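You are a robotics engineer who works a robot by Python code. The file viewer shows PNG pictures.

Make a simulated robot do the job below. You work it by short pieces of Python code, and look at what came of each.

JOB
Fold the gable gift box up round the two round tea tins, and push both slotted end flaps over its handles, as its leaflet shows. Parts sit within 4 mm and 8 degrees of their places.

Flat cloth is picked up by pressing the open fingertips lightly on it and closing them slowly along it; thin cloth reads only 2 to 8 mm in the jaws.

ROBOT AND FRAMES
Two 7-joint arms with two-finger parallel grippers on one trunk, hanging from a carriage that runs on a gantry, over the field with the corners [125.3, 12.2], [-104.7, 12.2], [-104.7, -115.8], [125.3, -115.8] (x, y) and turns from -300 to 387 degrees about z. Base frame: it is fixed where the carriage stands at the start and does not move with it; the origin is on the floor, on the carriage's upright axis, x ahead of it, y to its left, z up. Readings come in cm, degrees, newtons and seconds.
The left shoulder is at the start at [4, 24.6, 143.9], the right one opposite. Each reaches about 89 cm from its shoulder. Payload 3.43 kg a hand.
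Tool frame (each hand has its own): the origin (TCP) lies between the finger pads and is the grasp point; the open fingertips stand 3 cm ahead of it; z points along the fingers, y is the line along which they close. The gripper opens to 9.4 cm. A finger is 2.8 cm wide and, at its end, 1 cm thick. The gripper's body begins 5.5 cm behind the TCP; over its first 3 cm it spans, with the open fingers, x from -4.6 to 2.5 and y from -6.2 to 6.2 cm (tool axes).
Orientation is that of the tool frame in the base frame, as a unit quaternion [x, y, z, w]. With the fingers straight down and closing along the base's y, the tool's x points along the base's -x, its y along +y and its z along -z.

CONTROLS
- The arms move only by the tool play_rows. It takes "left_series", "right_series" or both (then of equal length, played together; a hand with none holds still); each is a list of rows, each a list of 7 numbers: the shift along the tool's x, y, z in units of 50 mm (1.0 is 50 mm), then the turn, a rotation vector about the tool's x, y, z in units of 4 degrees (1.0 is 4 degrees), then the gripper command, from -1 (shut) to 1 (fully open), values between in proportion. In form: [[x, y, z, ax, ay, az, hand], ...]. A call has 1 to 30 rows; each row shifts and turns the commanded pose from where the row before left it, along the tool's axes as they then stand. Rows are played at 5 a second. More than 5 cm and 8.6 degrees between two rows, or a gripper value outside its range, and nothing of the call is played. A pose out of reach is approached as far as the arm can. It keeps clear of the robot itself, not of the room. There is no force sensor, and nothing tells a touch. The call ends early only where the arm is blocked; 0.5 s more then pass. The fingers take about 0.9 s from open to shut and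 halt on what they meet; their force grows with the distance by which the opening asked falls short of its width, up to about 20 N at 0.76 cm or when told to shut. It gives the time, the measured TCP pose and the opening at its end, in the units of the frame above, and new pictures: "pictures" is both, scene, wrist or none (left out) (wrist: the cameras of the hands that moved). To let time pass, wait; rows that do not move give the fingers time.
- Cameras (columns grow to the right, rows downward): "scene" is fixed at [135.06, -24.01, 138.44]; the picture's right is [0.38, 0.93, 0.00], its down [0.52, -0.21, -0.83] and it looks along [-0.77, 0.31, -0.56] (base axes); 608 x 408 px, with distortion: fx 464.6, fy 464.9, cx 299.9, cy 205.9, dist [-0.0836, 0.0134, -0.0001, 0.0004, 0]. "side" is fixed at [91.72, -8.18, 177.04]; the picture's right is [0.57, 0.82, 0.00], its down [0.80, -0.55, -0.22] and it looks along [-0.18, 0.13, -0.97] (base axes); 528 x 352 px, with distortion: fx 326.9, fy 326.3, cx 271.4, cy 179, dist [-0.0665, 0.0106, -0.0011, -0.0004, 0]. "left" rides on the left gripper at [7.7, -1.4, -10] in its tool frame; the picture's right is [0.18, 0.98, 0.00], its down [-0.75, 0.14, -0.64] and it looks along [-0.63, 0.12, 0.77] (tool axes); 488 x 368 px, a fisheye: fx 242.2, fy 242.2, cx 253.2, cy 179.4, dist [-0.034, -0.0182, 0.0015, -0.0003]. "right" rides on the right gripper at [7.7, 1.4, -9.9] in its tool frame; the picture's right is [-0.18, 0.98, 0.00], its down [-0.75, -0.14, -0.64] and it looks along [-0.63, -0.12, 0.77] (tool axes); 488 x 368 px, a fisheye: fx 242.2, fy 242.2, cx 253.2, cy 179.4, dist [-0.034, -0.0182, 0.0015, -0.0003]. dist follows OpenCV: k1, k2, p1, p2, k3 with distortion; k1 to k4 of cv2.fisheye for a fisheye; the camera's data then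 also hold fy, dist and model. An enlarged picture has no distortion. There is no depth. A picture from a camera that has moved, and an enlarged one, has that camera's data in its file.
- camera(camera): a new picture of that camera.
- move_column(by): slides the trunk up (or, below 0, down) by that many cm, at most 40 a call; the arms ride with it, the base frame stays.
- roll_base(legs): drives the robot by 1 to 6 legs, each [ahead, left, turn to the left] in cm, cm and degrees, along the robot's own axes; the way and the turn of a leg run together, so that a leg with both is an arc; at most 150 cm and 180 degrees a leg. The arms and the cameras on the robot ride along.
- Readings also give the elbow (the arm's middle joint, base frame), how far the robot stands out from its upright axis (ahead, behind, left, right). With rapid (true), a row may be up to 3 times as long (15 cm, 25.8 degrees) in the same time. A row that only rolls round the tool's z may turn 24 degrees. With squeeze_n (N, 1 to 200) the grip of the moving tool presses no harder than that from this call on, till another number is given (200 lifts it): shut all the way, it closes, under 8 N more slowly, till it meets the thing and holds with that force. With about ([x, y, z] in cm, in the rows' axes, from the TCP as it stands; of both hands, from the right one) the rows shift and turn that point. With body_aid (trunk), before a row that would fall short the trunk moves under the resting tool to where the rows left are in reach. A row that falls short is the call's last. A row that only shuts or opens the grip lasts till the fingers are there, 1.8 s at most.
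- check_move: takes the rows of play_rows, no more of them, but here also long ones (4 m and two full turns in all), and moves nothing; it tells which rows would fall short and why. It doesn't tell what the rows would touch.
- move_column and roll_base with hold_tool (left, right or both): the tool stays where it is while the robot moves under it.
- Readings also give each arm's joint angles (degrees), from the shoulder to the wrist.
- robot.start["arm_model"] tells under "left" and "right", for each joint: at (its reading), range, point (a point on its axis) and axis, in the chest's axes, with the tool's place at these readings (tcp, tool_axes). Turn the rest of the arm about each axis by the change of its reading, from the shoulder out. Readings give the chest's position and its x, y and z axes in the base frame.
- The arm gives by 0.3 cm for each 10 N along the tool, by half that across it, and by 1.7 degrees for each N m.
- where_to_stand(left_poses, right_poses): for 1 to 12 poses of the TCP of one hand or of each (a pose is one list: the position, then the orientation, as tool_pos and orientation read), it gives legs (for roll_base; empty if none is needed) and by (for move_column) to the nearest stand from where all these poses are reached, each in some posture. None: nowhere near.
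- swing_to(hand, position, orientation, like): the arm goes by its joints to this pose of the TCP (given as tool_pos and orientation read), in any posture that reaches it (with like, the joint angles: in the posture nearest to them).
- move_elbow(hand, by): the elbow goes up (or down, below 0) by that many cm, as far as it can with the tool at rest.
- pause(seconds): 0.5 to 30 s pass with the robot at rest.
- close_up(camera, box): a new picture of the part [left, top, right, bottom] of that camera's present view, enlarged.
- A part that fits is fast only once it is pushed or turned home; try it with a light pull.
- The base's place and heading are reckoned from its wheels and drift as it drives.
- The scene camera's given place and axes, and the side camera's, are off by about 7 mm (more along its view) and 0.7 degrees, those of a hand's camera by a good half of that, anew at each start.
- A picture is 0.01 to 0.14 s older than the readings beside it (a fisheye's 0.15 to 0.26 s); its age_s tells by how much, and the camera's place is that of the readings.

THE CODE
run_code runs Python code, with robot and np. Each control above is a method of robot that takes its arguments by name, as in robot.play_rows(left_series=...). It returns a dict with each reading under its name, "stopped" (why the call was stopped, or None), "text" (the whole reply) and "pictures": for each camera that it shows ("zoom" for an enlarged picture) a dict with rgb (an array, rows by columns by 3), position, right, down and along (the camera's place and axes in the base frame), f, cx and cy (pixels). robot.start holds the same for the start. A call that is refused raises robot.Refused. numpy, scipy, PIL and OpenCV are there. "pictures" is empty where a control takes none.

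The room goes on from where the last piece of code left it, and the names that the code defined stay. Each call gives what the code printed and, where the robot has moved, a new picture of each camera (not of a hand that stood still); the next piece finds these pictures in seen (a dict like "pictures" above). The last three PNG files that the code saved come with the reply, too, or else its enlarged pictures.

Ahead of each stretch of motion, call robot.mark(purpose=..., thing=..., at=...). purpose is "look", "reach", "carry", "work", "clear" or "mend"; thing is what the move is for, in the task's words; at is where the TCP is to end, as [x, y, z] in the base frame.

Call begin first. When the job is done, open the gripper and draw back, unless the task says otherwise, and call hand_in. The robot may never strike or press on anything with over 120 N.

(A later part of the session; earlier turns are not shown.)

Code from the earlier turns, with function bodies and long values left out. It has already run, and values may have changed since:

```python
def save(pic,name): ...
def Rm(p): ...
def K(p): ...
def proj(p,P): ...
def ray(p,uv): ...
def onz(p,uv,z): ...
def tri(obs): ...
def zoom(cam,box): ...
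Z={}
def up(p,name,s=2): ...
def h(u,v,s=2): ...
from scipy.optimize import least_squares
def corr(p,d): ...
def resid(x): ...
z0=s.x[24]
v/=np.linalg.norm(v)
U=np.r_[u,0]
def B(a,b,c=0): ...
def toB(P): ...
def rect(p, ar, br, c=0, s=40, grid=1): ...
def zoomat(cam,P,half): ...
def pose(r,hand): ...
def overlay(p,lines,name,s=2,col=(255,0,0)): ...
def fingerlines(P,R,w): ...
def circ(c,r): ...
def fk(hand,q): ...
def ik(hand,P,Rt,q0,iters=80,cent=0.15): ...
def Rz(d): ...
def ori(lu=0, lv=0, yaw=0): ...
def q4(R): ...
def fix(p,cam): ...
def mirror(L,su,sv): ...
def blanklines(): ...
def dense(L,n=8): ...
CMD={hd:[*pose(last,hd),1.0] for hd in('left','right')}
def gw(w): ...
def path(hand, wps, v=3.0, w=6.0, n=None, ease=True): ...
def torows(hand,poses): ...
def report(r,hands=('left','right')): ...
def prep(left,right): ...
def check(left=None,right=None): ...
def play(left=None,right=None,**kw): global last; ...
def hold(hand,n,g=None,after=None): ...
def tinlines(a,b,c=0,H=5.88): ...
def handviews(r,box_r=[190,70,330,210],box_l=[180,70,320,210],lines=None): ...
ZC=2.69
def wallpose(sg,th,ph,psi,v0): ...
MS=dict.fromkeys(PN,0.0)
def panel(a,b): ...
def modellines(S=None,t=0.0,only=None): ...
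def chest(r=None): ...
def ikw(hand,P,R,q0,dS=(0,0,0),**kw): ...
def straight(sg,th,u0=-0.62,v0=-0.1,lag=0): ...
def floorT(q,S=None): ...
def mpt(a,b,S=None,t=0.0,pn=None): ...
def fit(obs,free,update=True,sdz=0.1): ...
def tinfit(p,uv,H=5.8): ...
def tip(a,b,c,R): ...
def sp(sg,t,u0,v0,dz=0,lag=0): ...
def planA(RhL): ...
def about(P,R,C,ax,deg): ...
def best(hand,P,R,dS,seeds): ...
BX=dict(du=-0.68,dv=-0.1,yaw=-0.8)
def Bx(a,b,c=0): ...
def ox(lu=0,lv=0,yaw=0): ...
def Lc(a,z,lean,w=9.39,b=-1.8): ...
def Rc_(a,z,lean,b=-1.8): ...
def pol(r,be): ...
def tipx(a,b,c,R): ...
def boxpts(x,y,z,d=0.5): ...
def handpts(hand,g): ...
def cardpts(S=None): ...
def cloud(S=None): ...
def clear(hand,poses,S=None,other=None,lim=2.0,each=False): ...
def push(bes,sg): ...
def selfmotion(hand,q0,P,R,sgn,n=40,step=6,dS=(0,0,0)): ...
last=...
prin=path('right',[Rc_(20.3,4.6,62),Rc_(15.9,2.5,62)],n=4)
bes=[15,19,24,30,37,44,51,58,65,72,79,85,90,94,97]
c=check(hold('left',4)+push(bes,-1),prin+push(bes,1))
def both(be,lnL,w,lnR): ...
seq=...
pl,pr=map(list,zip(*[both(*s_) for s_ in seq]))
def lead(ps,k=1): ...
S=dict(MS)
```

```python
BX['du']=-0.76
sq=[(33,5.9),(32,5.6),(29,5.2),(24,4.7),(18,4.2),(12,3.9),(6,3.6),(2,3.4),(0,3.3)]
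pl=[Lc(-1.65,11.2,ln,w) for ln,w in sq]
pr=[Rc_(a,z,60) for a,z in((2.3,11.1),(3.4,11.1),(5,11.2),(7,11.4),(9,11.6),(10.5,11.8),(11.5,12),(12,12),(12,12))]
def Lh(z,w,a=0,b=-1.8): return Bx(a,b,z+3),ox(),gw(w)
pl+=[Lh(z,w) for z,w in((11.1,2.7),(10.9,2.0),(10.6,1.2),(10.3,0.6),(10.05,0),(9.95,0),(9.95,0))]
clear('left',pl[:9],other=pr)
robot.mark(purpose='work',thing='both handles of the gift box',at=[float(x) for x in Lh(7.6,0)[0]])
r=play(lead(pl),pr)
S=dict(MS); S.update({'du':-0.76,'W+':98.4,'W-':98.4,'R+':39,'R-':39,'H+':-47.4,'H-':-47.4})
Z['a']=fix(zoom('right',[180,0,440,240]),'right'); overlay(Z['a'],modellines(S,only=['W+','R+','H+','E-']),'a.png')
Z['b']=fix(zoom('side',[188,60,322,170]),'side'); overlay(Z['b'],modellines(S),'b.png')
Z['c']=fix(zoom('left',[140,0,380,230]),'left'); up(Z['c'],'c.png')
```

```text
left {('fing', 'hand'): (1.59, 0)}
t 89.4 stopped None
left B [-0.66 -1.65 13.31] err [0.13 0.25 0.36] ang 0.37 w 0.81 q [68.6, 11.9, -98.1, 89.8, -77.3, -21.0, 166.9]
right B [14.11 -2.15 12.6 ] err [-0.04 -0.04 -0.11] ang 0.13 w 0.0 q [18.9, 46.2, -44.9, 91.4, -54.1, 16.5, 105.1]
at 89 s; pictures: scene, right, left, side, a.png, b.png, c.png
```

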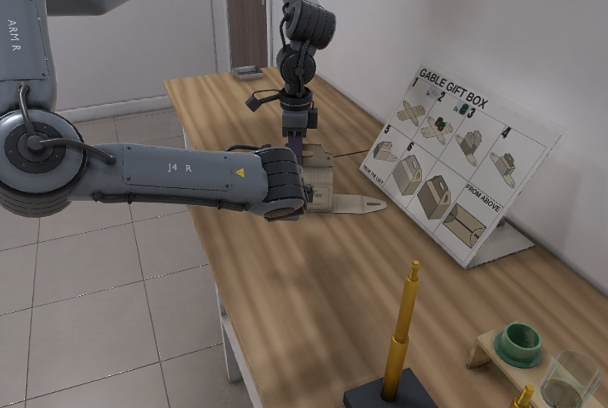

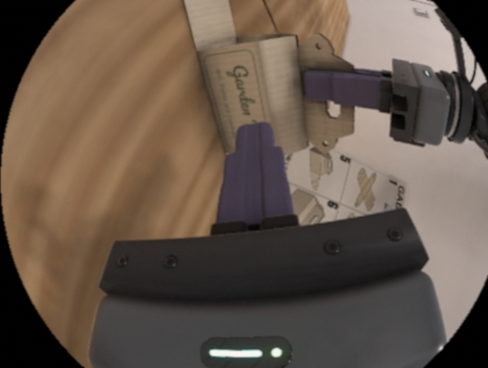

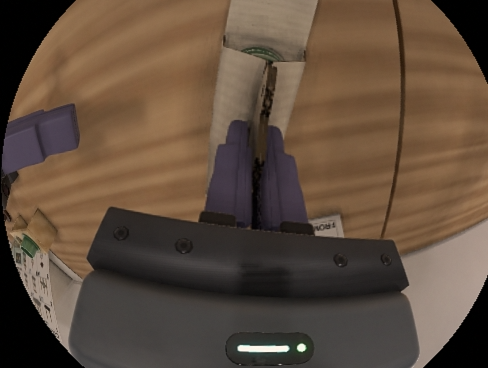

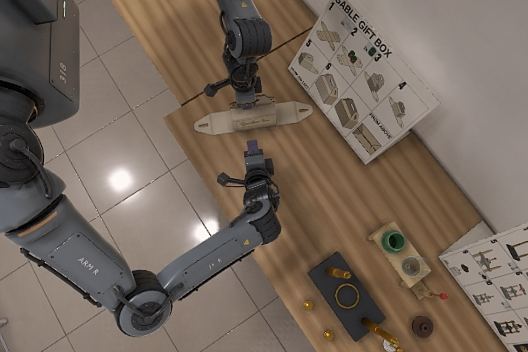

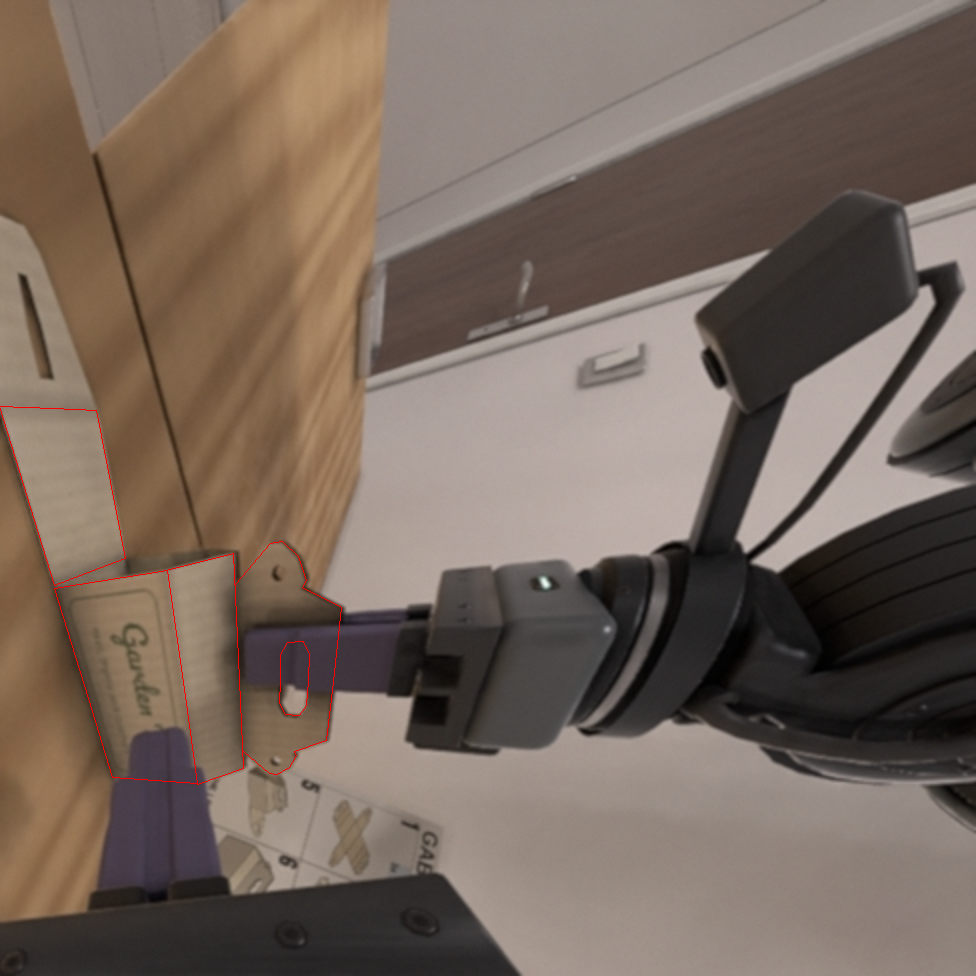

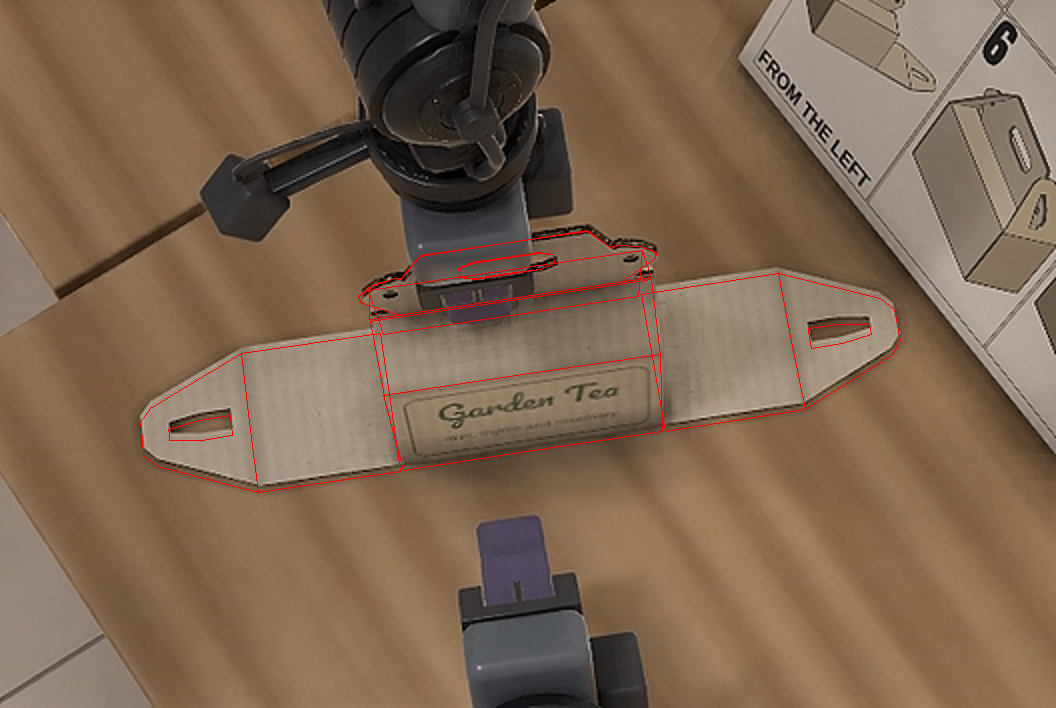

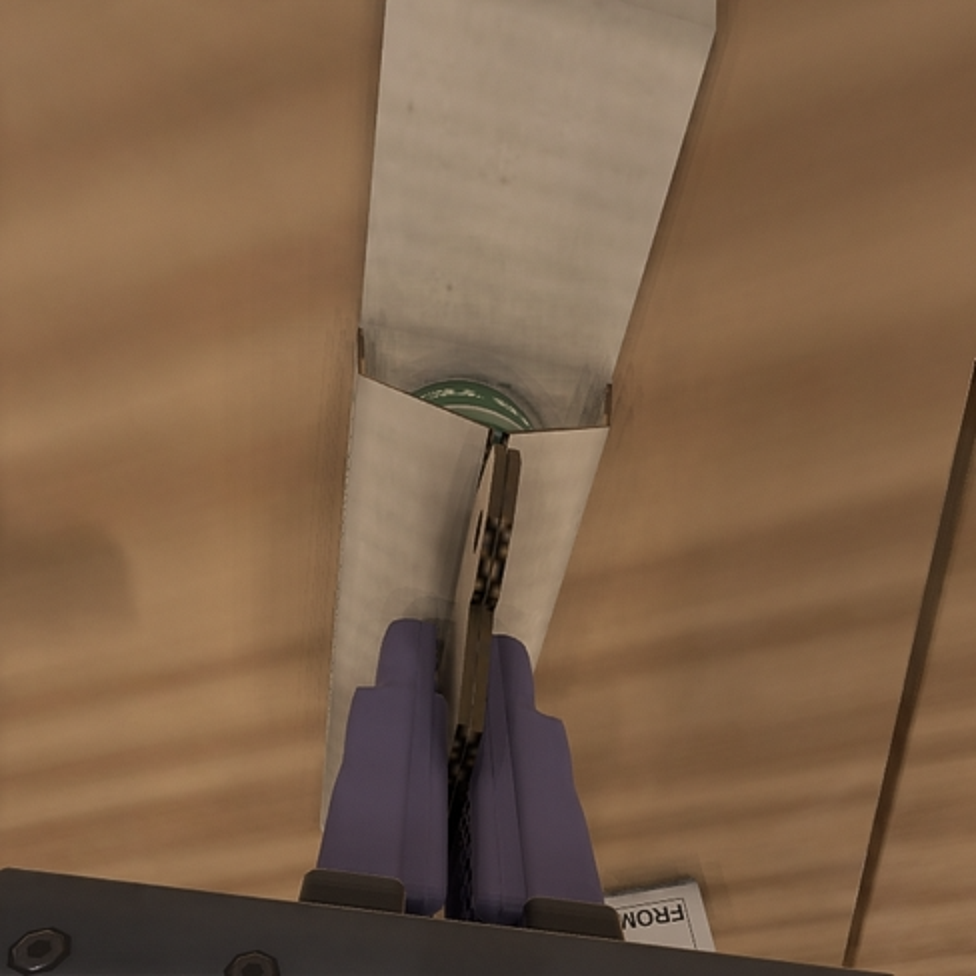

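```python
print(last['text'])
Z['c']=fix(zoom('left',[215,90,305,190]),'left'); up(Z['c'],'a.png')
Z['a']=fix(zoom('right',[265,20,365,160]),'right'); up(Z['a'],'b.png')
Z['d']=fix(zoom('left',[205,15,325,95]),'left'); up(Z['d'],'c.png')
```

```text
time: 89.4
left_tool_pos: [51.8, 10.42, 91.59]
left_orientation: [-0.536, 0.844, 0.002, 0.001]
left_gripper_width: 0.81
left_joint angles: [68.6, 11.9, -98.1, 89.8, -77.3, -21.0, 166.9]
left_elbow: [25.17, 18.43, 124.83]
right_tool_pos: [65.02, 3.81, 90.88]
right_orientation: [-0.462, 0.732, 0.423, -0.266]
right_gripper_width: 0.0
right_joint angles: [18.9, 46.2, -44.9, 91.4, -54.1, 16.5, 105.1]
right_elbow: [85.47, -33.36, 114.17]
left joints allow a turn about the tool's z of: [360.0, -10.0]
right joints allow a turn about the tool's z of: [80.0, -300.0]
trunk travel left (down, up): [-61.1, 17.0]
robot x, y, heading: [36.42, -26.27, 64.9]
stands out: [48.1, 9.4, 35.2, 55.9]
chest position: [36.1, -25.87, 137.67]
chest axes: [[0.4252, 0.9051, 0.0002], [-0.9051, 0.4252, 0.0002], [0.0001, -0.0002, 1.0]]
at 89 s; pictures: a.png, b.png, c.png
```

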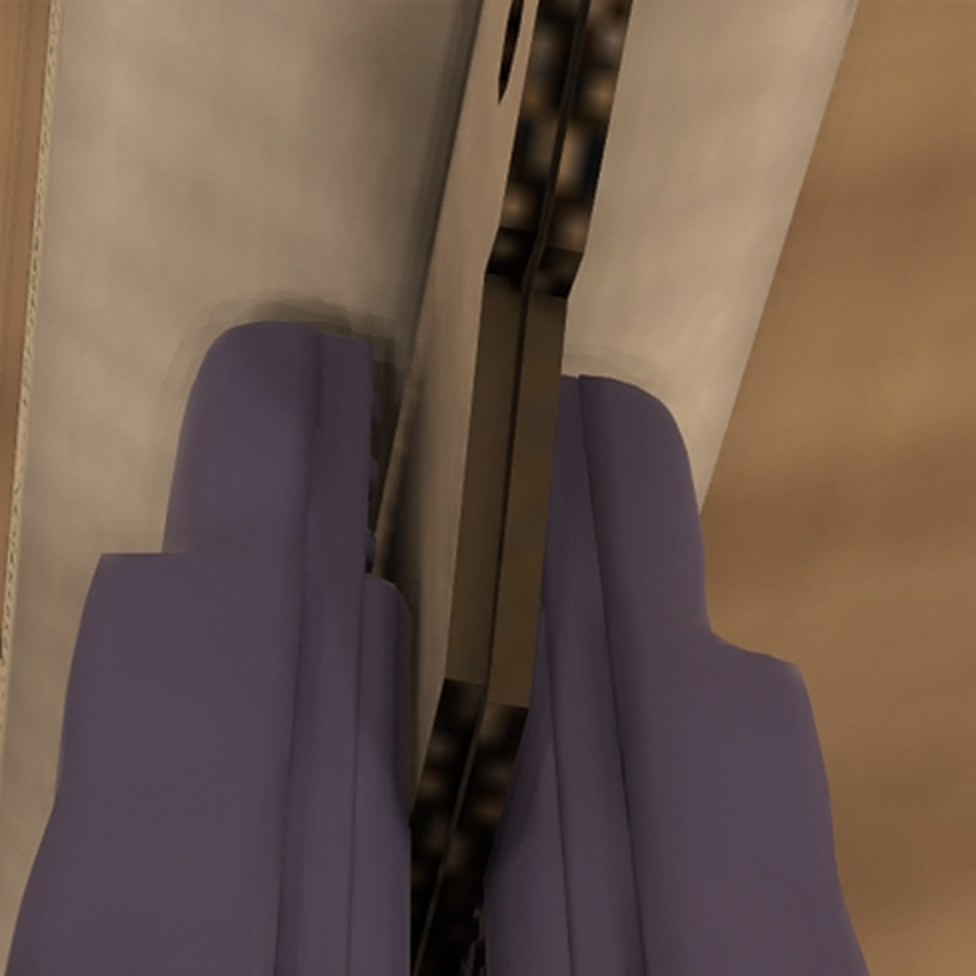

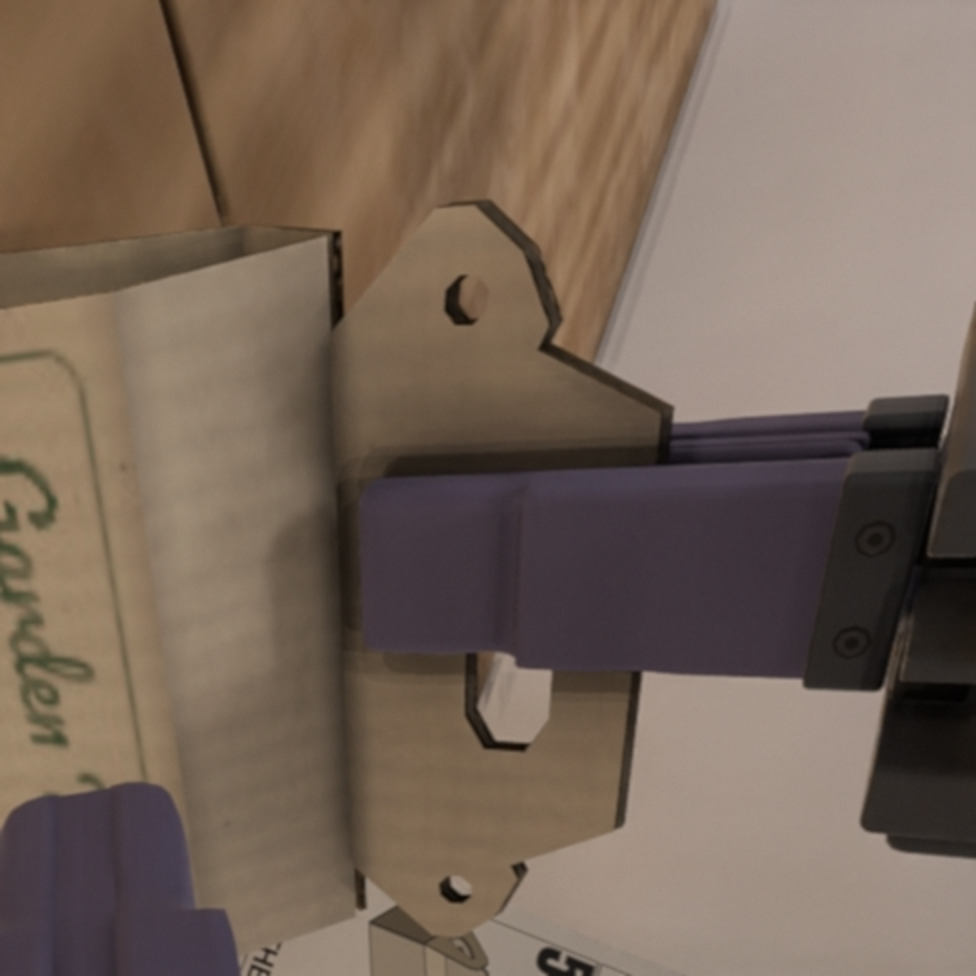

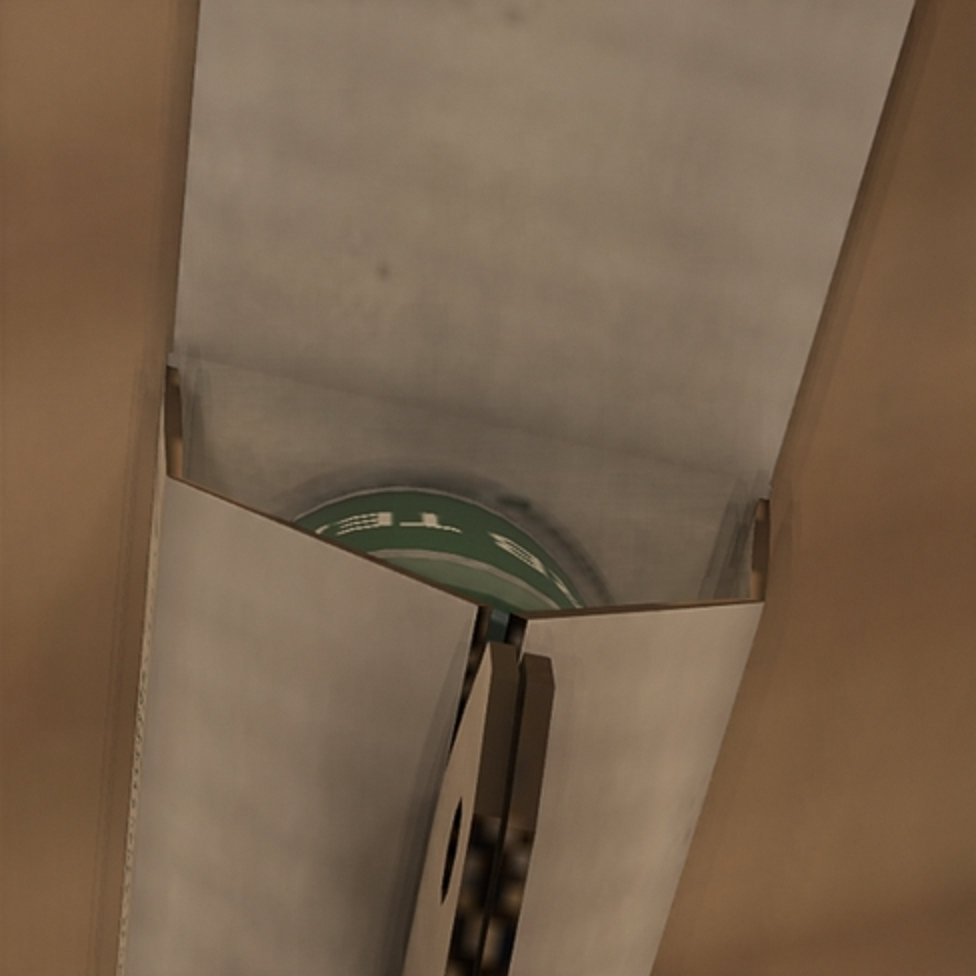

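```python
d=Z['d']
c1,c2=onz(d,[h(170,355),h(771,488)],z0)
print(toB(c1),toB(c2),np.linalg.norm(c1-c2))
foot=onz(d,[h(*x) for x in((297,520),(340,494),(405,485),(480,503),(540,545),(584,607))],z0+0.1)
def cfit(P,r):
    s=least_squares(lambda c:np.linalg.norm(P[:,:2]-c,axis=1)-r,P[:,:2].mean(0)+2.5*v); return toB([*s.x,z0]),s.fun
print(cfit(foot,2.87),'mid',toB((c1+c2)/2))
ring=onz(d,[h(*x) for x in((455,482),(512,502),(565,543),(608,597))],z0); print('ring',cfit(ring,2.97))
b=Z['b']
MS.update({'du':-0.9,'W+':96,'W-':100,'R+':39,'R-':39,'H+':-47.4,'H-':-47.4})
obs=[(b,(241,347),(-3.83,-14.1)),(b,(258,485),(3.83,-14.1)),(b,(780,267),(-3.83,14.1)),(b,(806,403),(3.83,14.1)),(b,(663,427),(3.87,6.8)),(b,(400,465),(3.87,-6.8)),
(d,(170,355),(3.87,-6.85)),(d,(771,488),(-3.87,-6.85)),(d,(166,478),(11.04,-6.7,0.16,'W+')),(d,(765,602),(-11.04,-6.7,0.16,'W-')),(d,(480,606),(14.76,-6.7,0.16,'R+')),(d,(527,618),(-14.76,-6.7,0.16,'R-')),
(Z['a'],(467,299),(17.15,-5.57,0.16)),(Z['a'],(457,889),(17.15,5.57,0.16)),(Z['a'],(329,232),(14.76,-6.7,0.16,'R+')),(Z['a'],(660,406),(20.25,-3.75,0.16)),(Z['a'],(617,826),(20.25,3.75,0.16)),(b,(390,294),(17.15,-5.57,0.16)),(b,(631,257),(17.15,5.57,0.16))]
fit(obs,['du','dv','yaw','W+','R+','H+','W-','R-'])
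print(toB(mpt(14.76,0,None,0,'R+')),toB(mpt(-14.76,0,None,0,'R-')),toB(mpt(20.25,0)))
```

```text
[ 2.77 -6.9   0.  ] [-4.96 -6.81  0.  ] 7.734655592374417
(array([-0.75, -3.2 ,  0.  ]), array([-0.03,  0.02,  0.01,  0.  , -0.01, -0.  ])) mid [-1.09 -6.85  0.  ]
ring (array([-1.03, -3.2 ,  0.  ]), array([ 0.01, -0.  , -0.03,  0.02]))
{'du': (-1.08, 0.03), 'dv': (-0.03, 0.02), 'yaw': (-0.9, 0.14), 'W+': (95.51, 0.52), 'R+': (42.91, 1.12), 'H+': (-45.79, 1.56), 'W-': (102.96, 0.69), 'R-': (28.94, 2.56)}
res [0.08 0.08 0.09 0.06 0.12 0.08 0.1  0.11 0.06 0.03 0.08 0.04 0.07 0.07 0.13 0.09 0.05 0.03 0.1 ]
[-0.72 -0.03  9.5 ] [-0.81 -0.03  9.66] [-1.   -0.03 15.04]
at 89 s; pictures: none, as the robot has not moved
```

```python
pl=[Lh(9.92,0,a) for a in(-0.12,-0.27,-0.42,-0.5)]
robot.mark(purpose='work',thing='both handles of the gift box (square the walls round the tins)',at=[float(x) for x in pl[-1][0]])
r=play(pl)
Z['d']=fix(zoom('left',[205,15,325,95]),'left'); up(Z['d'],'a.png')
Z['b']=fix(zoom('side',[188,60,322,170]),'side'); overlay(Z['b'],modellines(),'b.png')
```

```text
t 90.4 stopped None
left B [-1.03 -1.77 13.48] err [0.25 0.13 0.56] ang 0.28 w 0.81 q [69.1, 12.8, -99.0, 90.6, -76.1, -20.5, 166.8]
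at 91 s; pictures: scene, left, side, a.png, b.png
```

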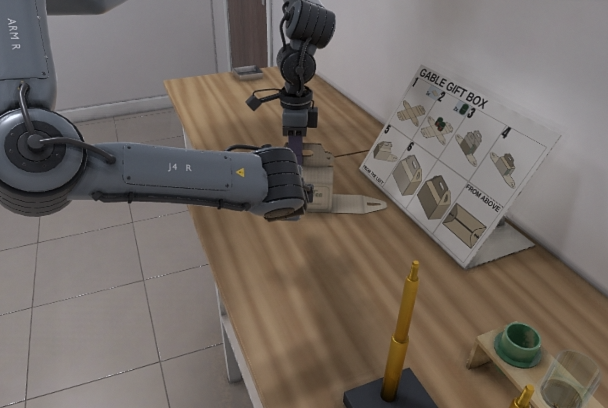

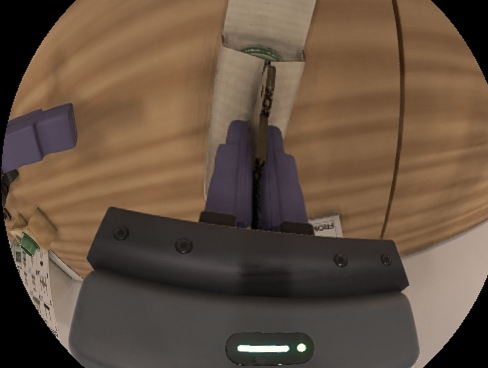

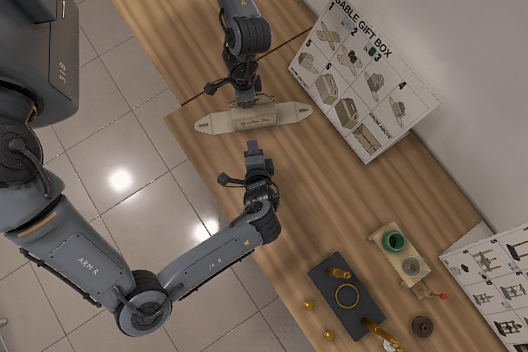

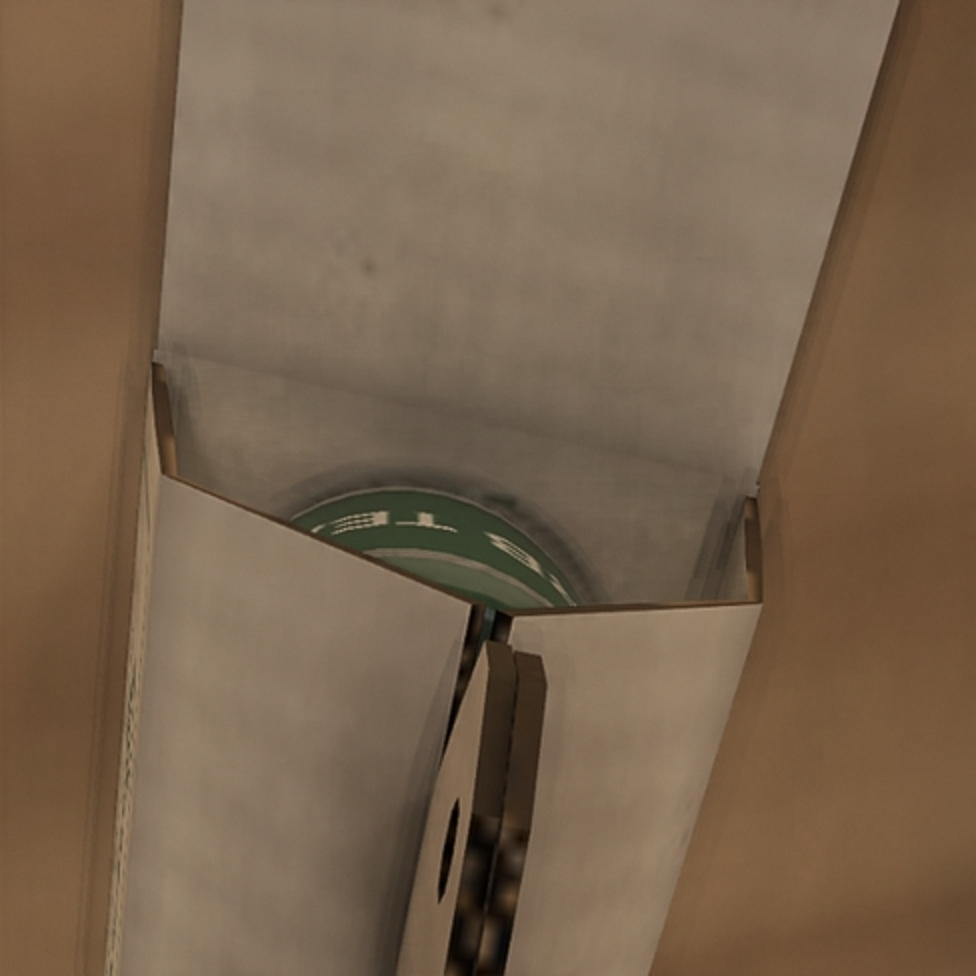

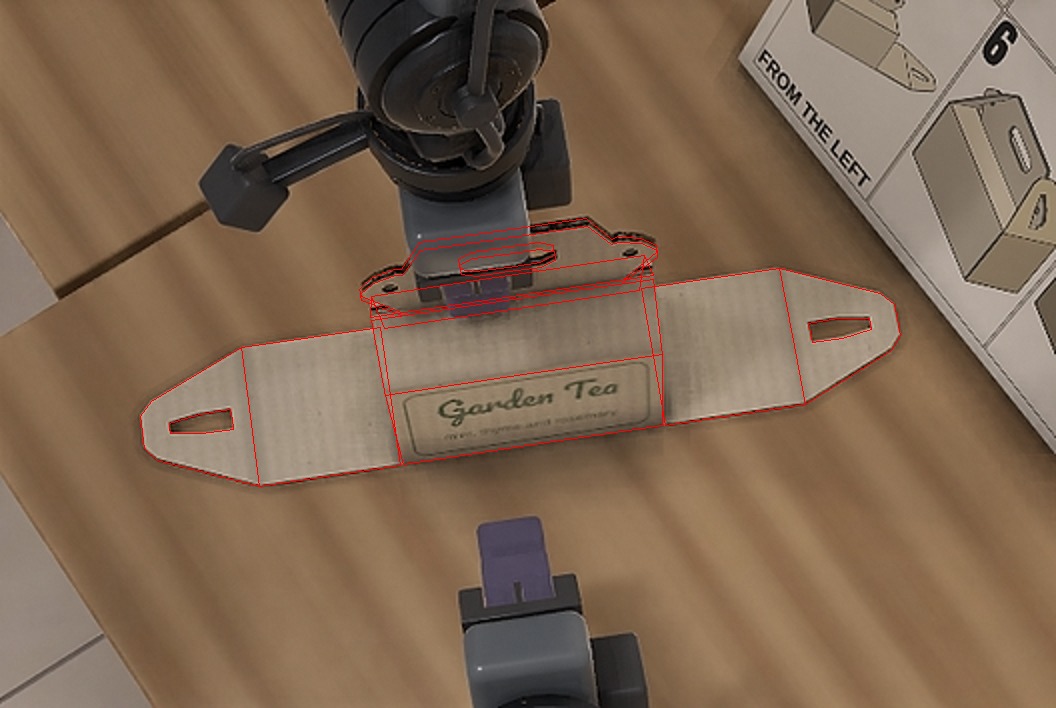

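```python
d=Z['d']
c1,c2=onz(d,[h(155,353),h(759,487)],z0)
foot=onz(d,[h(*x) for x in((291,520),(336,494),(400,486),(476,503),(536,546),(579,606))],z0+0.1)
print(cfit(foot,2.87),'mid',toB((c1+c2)/2))
obs=[(d,(155,353),(3.87,-6.85)),(d,(759,487),(-3.87,-6.85)),(d,(162,474),(11.04,-6.7,0.16,'W+')),(d,(762,602),(-11.04,-6.7,0.16,'W-')),(d,(470,604),(14.76,-6.7,0.16,'R+')),(d,(513,616),(-14.76,-6.7,0.16,'R-'))]
fit(obs,['du','dv','W+','R+','W-','R-'],update=False)
print(last['chest position'],last['text'])
```

```text
(array([-1.01, -3.26,  0.  ]), array([-0.02,  0.02,  0.  ,  0.  , -0.01, -0.  ])) mid [-1.23 -6.91  0.  ]
{'du': (-1.12, 0.06), 'dv': (-0.07, 0.03), 'W+': (97.79, 0.78), 'R+': (38.79, 3.09), 'W-': (100.52, 0.78), 'R-': (32.7, 2.64)}
res [0.03 0.03 0.   0.02 0.01 0.01]
[36.27, -25.81, 137.84] time: 90.4
left_tool_pos: [51.41, 10.47, 91.76]
left_orientation: [-0.535, 0.845, -0.001, 0.002]
left_gripper_width: 0.81
left_joint angles: [69.1, 12.8, -99.0, 90.6, -76.1, -20.5, 166.8]
left_elbow: [24.41, 18.33, 125.36]
right_tool_pos: [65.06, 3.8, 90.89]
right_orientation: [-0.462, 0.732, 0.423, -0.266]
right_gripper_width: 0.0
right_joint angles: [18.9, 46.0, -45.0, 91.1, -54.1, 16.5, 104.9]
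right_elbow: [85.36, -33.03, 114.78]
left joints allow a turn about the tool's z of: [360.0, -10.0]
trunk travel left (down, up): [-61.1, 17.0]
robot x, y, heading: [36.42, -26.27, 64.9]
stands out: [48.1, 9.4, 35.7, 55.9]
chest position: [36.27, -25.81, 137.84]
chest axes: [[0.4252, 0.9051, 0.0002], [-0.9051, 0.4252, -0.0003], [-0.0003, 0.0, 1.0]]
at 91 s; pictures: none, as the robot has not moved
```

```python
pl=[Lh(9.95,0,a) for a in(-0.62,-0.75,-0.85)]
r=play(pl)
Z['d']=fix(zoom('left',[205,15,325,95]),'left'); up(Z['d'],'a.png')
Z['b']=fix(zoom('side',[188,60,322,170]),'side'); overlay(Z['b'],modellines(only=['E+','E-','G+','G-']),'b.png')
```

```text
t 91.5 stopped None
left B [-1.23 -1.68 13.4 ] err [0.41 0.21 0.45] ang 0.25 w 0.81 q [69.0, 13.3, -99.0, 91.0, -76.1, -20.6, 166.7]
at 92 s; pictures: scene, side, a.png, b.png
```

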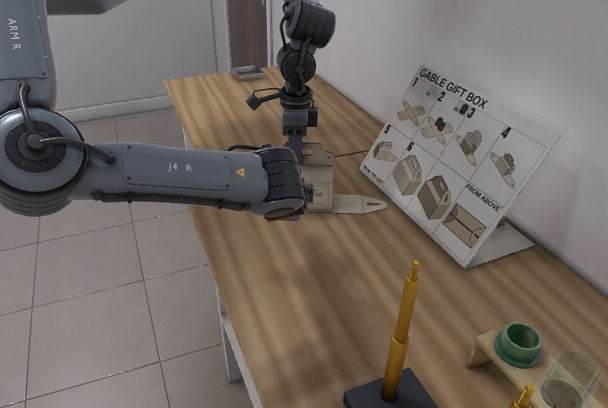

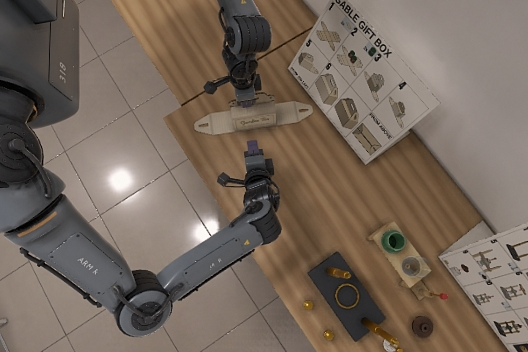

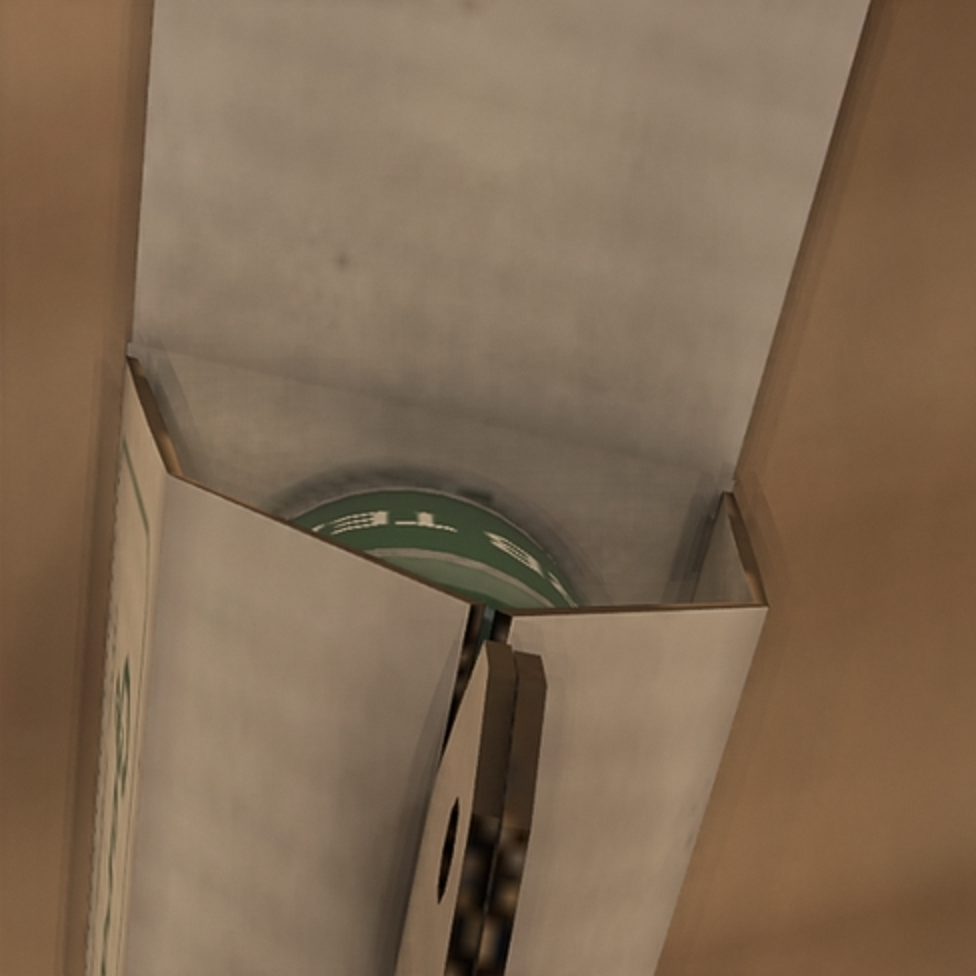

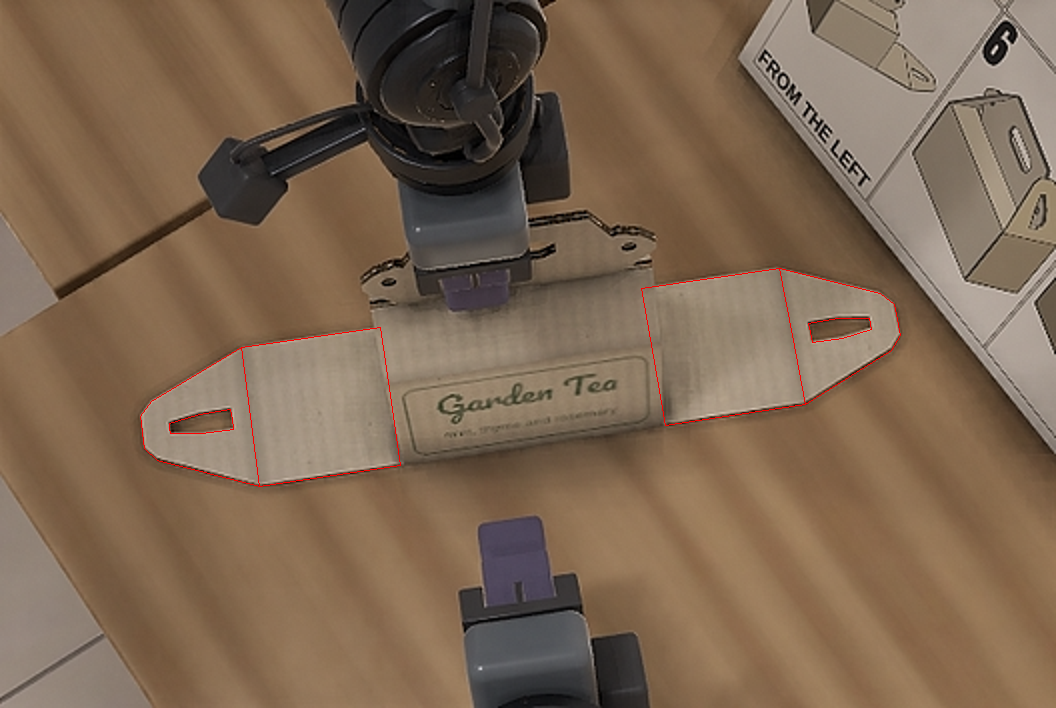

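```python
pl=[Lh(z,0,a) for z,a in((9.9,-0.74),(9.7,-0.64),(9.3,-0.6),(8.8,-0.6),(8.3,-0.6),(7.95,-0.6),(7.8,-0.6))]
robot.mark(purpose='work',thing='roof and handles of the gift box',at=[float(x) for x in pl[-1][0]])
check(pl)
r=play(pl)
Z['d']=fix(zoom('left',[195,10,335,110]),'left'); up(Z['d'],'a.png')
Z['a']=fix(zoom('right',[185,20,355,170]),'right'); up(Z['a'],'b.png')
Z['b']=fix(zoom('side',[215,75,300,145]),'side'); up(Z['b'],'c.png')
```

```text
7 rows: every row is in reach
t 93.4 stopped None
left B [-1.45 -1.73 10.96] err [-0.06  0.17  0.16] ang 0.19 w 0.8 q [67.1, 12.3, -100.3, 87.6, -73.7, -21.8, 164.0]
at 93 s; pictures: scene, left, side, a.png, b.png, c.png
```

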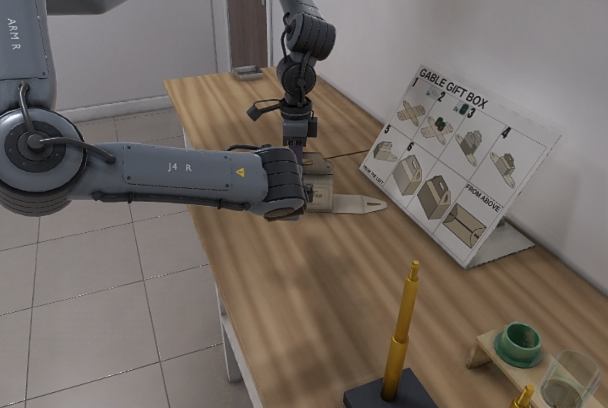

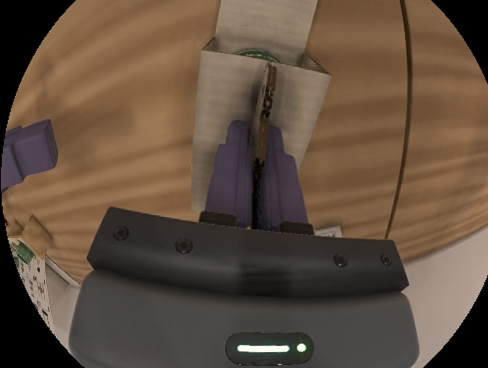

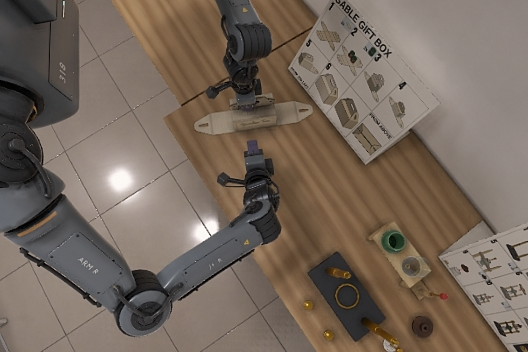

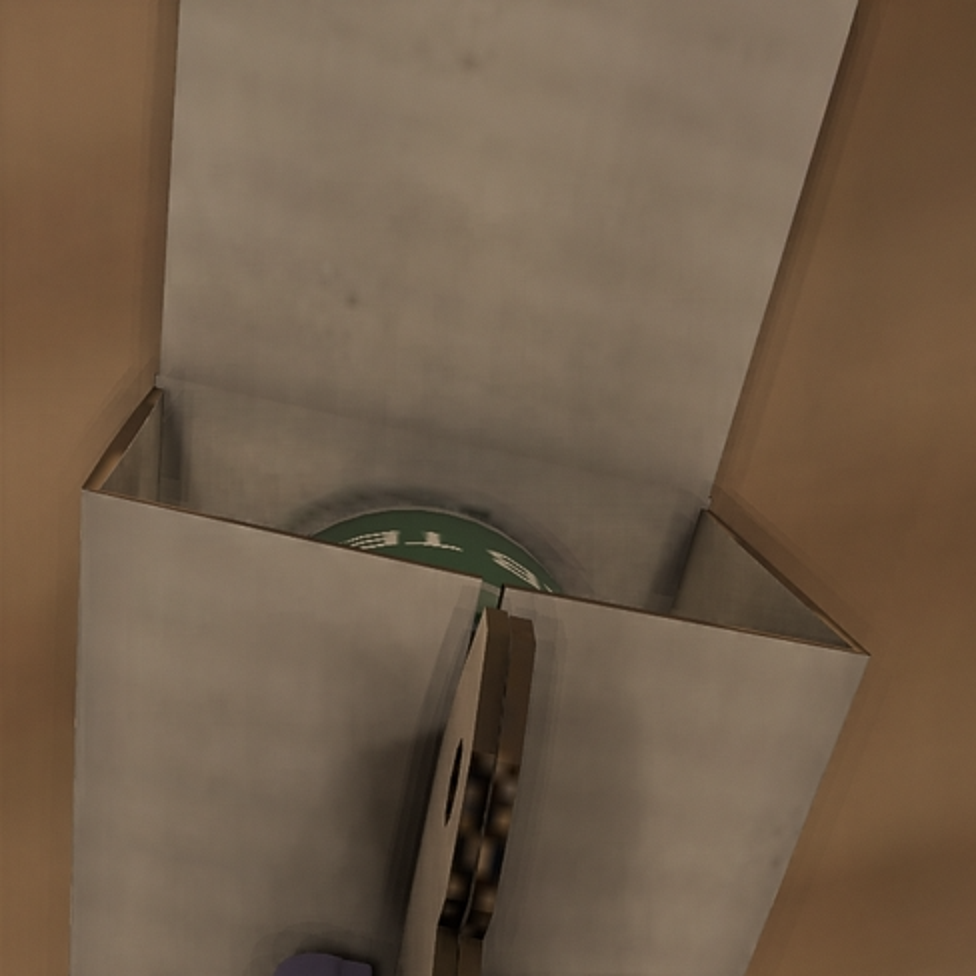

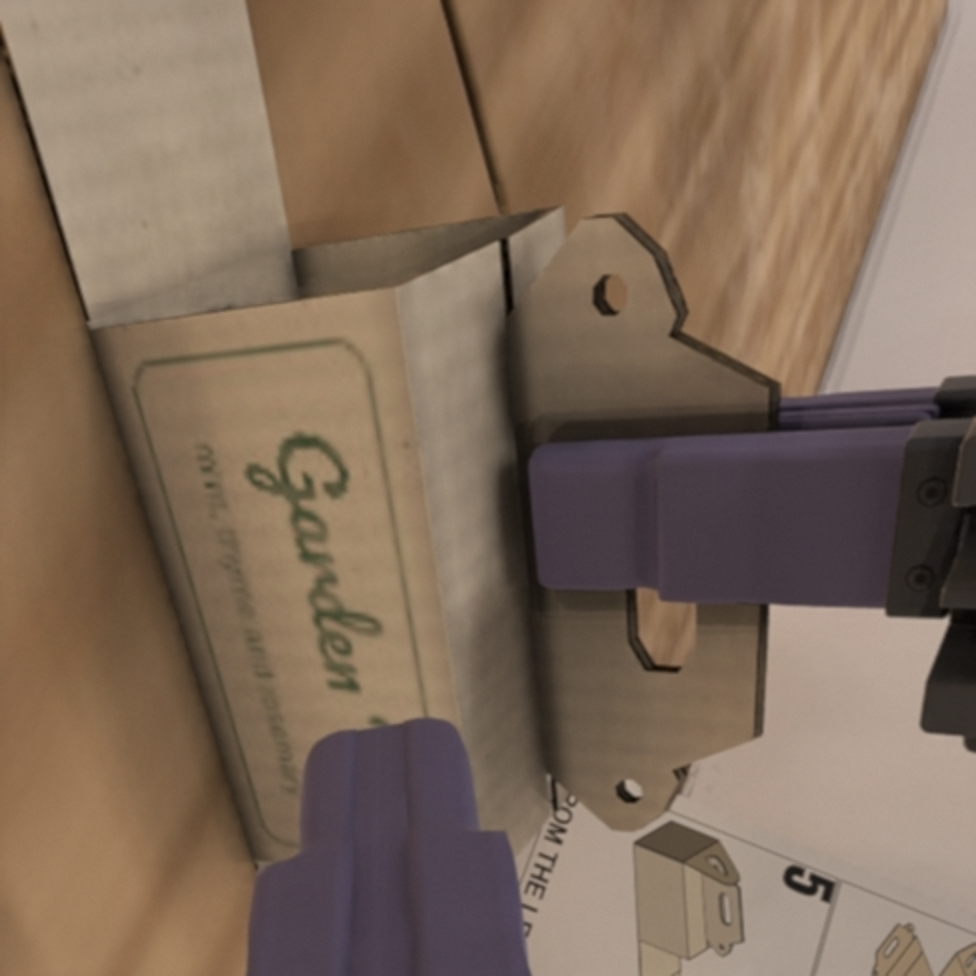

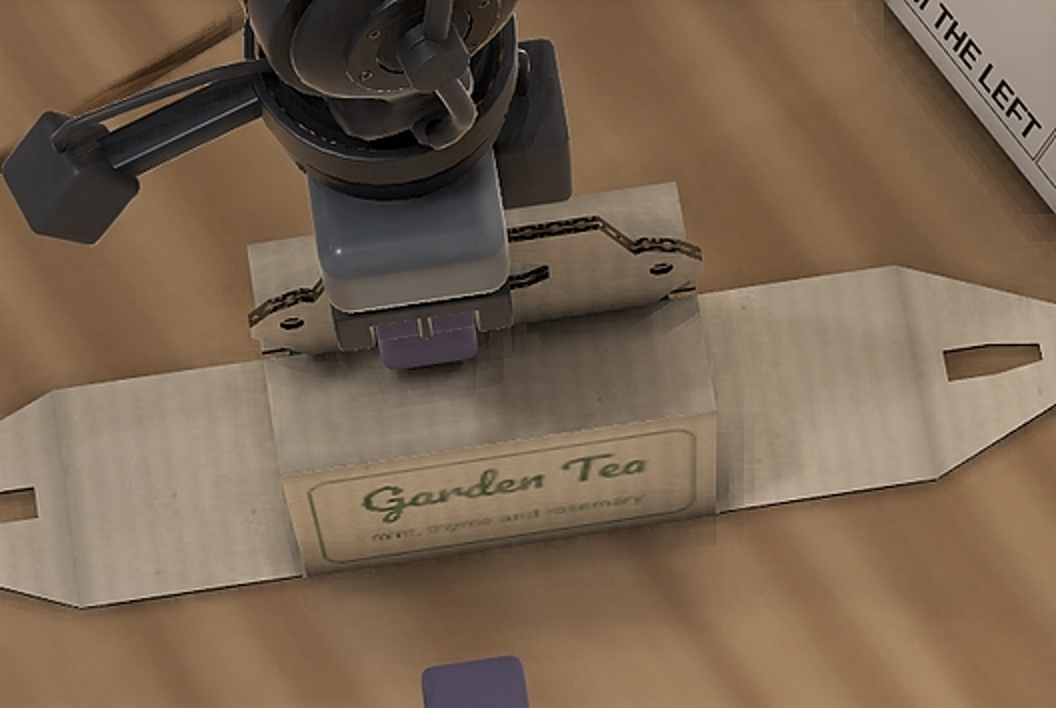

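```python
d,a,b=Z['d'],Z['a'],Z['b']
MS.update({'W+':90,'W-':90,'R+':90,'R-':90,'H+':-90,'H-':-90})
obs=[(d,(157,377),(3.87,-6.85)),(d,(711,500),(-3.87,-6.85)),(d,(82,490),(11.04,-6.7,0.16,'W+')),(d,(870,656),(-11.04,-6.7,0.16,'W-')),(d,(481,580),(14.76,-6.7,0.16,'R+')),(d,(504,586),(-14.76,-6.7,0.16,'R-')),
(a,(90,321),(3.87,-6.85)),(a,(293,250),(-3.87,-6.85)),(a,(398,287),(11.04,-6.7,0.16,'W+')),(a,(501,240),(14.76,-6.7,0.16,'R+')),(a,(563,208),(-11.04,-6.7,0.16,'R-')),(a,(610,294),(17.15,-5.57,0.16)),(a,(630,790),(17.15,5.57,0.16)),(a,(769,384),(20.25,-3.75,0.16)),(a,(754,738),(20.25,3.75,0.16)),
(b,(51,390),(-3.83,-14.1)),(b,(80,607),(3.83,-14.1)),(b,(897,266),(-3.83,14.1)),(b,(939,478),(3.83,14.1)),(b,(247,246),(-11.04,-6.7,0.16,'R-')),(b,(676,182),(-11.04,6.7,0.16,'R-')),(b,(281,474),(11.04,-6.7,0.16,'R+')),(b,(716,411),(11.04,6.7,0.16,'R+')),(b,(292,323),(17.15,-5.57,0.16)),(b,(661,269),(17.15,5.57,0.16))]
fit(obs,['du','dv','yaw','dz','W+','R+','H+','W-','R-'])
print(toB(mpt(14.76,0,None,0,'R+')),toB(mpt(-14.76,0,None,0,'R-')),toB(mpt(20.25,0)))
c1,c2=onz(d,[h(157,377),h(711,500)],z0)
foot=onz(d,[h(*x) for x in((311,537),(355,513),(410,508),(480,520),(525,550),(562,592))],z0+0.1)
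print(cfit(foot,2.87),'mid',toB((c1+c2)/2), toB(onz(d,h(492,583),z0+7.2)))
```

```text
{'du': (-1.14, 0.04), 'dv': (-0.02, 0.02), 'yaw': (-0.86, 0.13), 'dz': (-0.08, 0.04), 'W+': (93.29, 0.41), 'R+': (82.94, 0.99), 'H+': (-86.38, 1.27), 'W-': (87.6, 0.46), 'R-': (91.56, 5.84)}
res [0.04 0.05 0.04 0.07 0.06 0.03 0.18 0.12 0.06 0.07 0.05 0.07 0.06 0.08 0.04 0.08 0.07 0.02 0.05 0.06 0.08 0.1  0.03 0.07 0.06]
[-1.39 -0.02  7.15] [-1.6  -0.01  6.97] [-1.45 -0.02 12.72]
(array([-1.41, -3.26,  0.  ]), array([-0.02,  0.02, -0.02,  0.02, -0.01, -0.01])) mid [-1.23 -6.92  0.  ] [[-1.54 -6.72  7.2 ]]
at 93 s; pictures: none, as the robot has not moved
```

```python
BX.update(du=-1.14,dv=-0.03,yaw=-0.86); MS.update({'dz':0,'W+':90,'W-':90,'R+':90,'R-':90,'H+':-90,'H-':-90})
def endlift(sg,th_end=68,lean_end=5,ths=None):
    # the pad's tip edge keeps hold of the wall's top corner; the wall pivots between the pads
    yaw=180 if sg>0 else 0; out=[]
    th=0.0; pos=np.array([13.4,0.0]); L=2.1; tr=[(0,pos.copy())]
    for i in range(int(th_end*10)):
        t=np.radians(th); corner=np.array([6.85+7.25*np.cos(t),7.25*np.sin(t)])
        depth=corner[1]-pos[1]+0.16; ell=min(L,depth/max(np.sin(t),1e-6)); rc=7.25-ell*0.43
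        pos=pos+rc*np.array([-np.sin(t),np.cos(t)])*np.radians(0.1); th+=0.1; tr.append((th,pos.copy()))
    T=np.array([x[0] for x in tr]); Pp=np.array([x[1] for x in tr])
    for t in ths:
        b,z=np.interp(t,T,Pp[:,0]),np.interp(t,T,Pp[:,1]); R=ox(0,sg*lean_end*max(0,(t-35)/(th_end-35)),yaw)
        out.append((Bx(0,sg*b,z+ZC-3)-3*R[:,2],R,-1))
    return out
ths=[1,4,9,16,24,32,40,48,55,61,65,68]
lift=endlift(1,ths=ths); print(toB(lift[-1][0]))
pr=path('right',[(Bx(13,6,14),ox(35,0,70),gw(4)),(Bx(6,13,11),ox(12,0,135),gw(8.8)),(Bx(0,13.4,5.0),ox(0,0,180),gw(8.8))],v=3,w=8.2,ease=False,n=26)
Ph=CMD['left'][0]+0.3*U; pl=path('left',[(Ph,None,None)],n=4)
clear('right',pr,other=pl,lim=3)
for t,p_ in zip(ths[-3:],lift[-3:]):
    S=dict(MS); S['E+']=t; clear('right',[(p_[0],p_[1],gw(7.7))],S,pl[-1:],lim=3)
check(pl,pr[1::2]+[(Bx(0,13.4,2.7),ox(0,0,180),0)]+lift)
```

```text
[-1.    9.34  8.92]
right {('fing', 'E+'): (2.18, 25), ('fing', 'G+'): (2.18, 25), ('fing', 'table'): (2.31, 25), ('body', 'H-'): (2.63, 25), ('body', 'H+'): (2.63, 25)}
right {('fing', 'R-'): (2.03, 0), ('fing', 'W-'): (1.93, 0), ('fing', 'E+'): (0.11, 0), ('fing', 'G+'): (0.19, 0), ('fing', 'W+'): (1.93, 0), ('fing', 'R+'): (2.03, 0), ('body', 'G+'): (2.76, 0)}
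right {('fing', 'R-'): (1.6, 0), ('fing', 'W-'): (1.5, 0), ('fing', 'E+'): (0.1, 0), ('fing', 'G+'): (0.2, 0), ('fing', 'W+'): (1.5, 0), ('fing', 'R+'): (1.6, 0), ('body', 'G+'): (2.56, 0), ('body', 'hand'): (2.98, 0)}
right {('fing', 'R-'): (1.26, 0), ('fing', 'W-'): (1.16, 0), ('fing', 'E+'): (0.1, 0), ('fing', 'G+'): (0.19, 0), ('fing', 'W+'): (1.16, 0), ('fing', 'R+'): (1.26, 0), ('fing', 'tins'): (2.88, 0), ('body', 'G+'): (2.44, 0), ('body', 'hand'): (2.73, 0)}
26 rows: every row is in reach
at 93 s; pictures: scene, side
```

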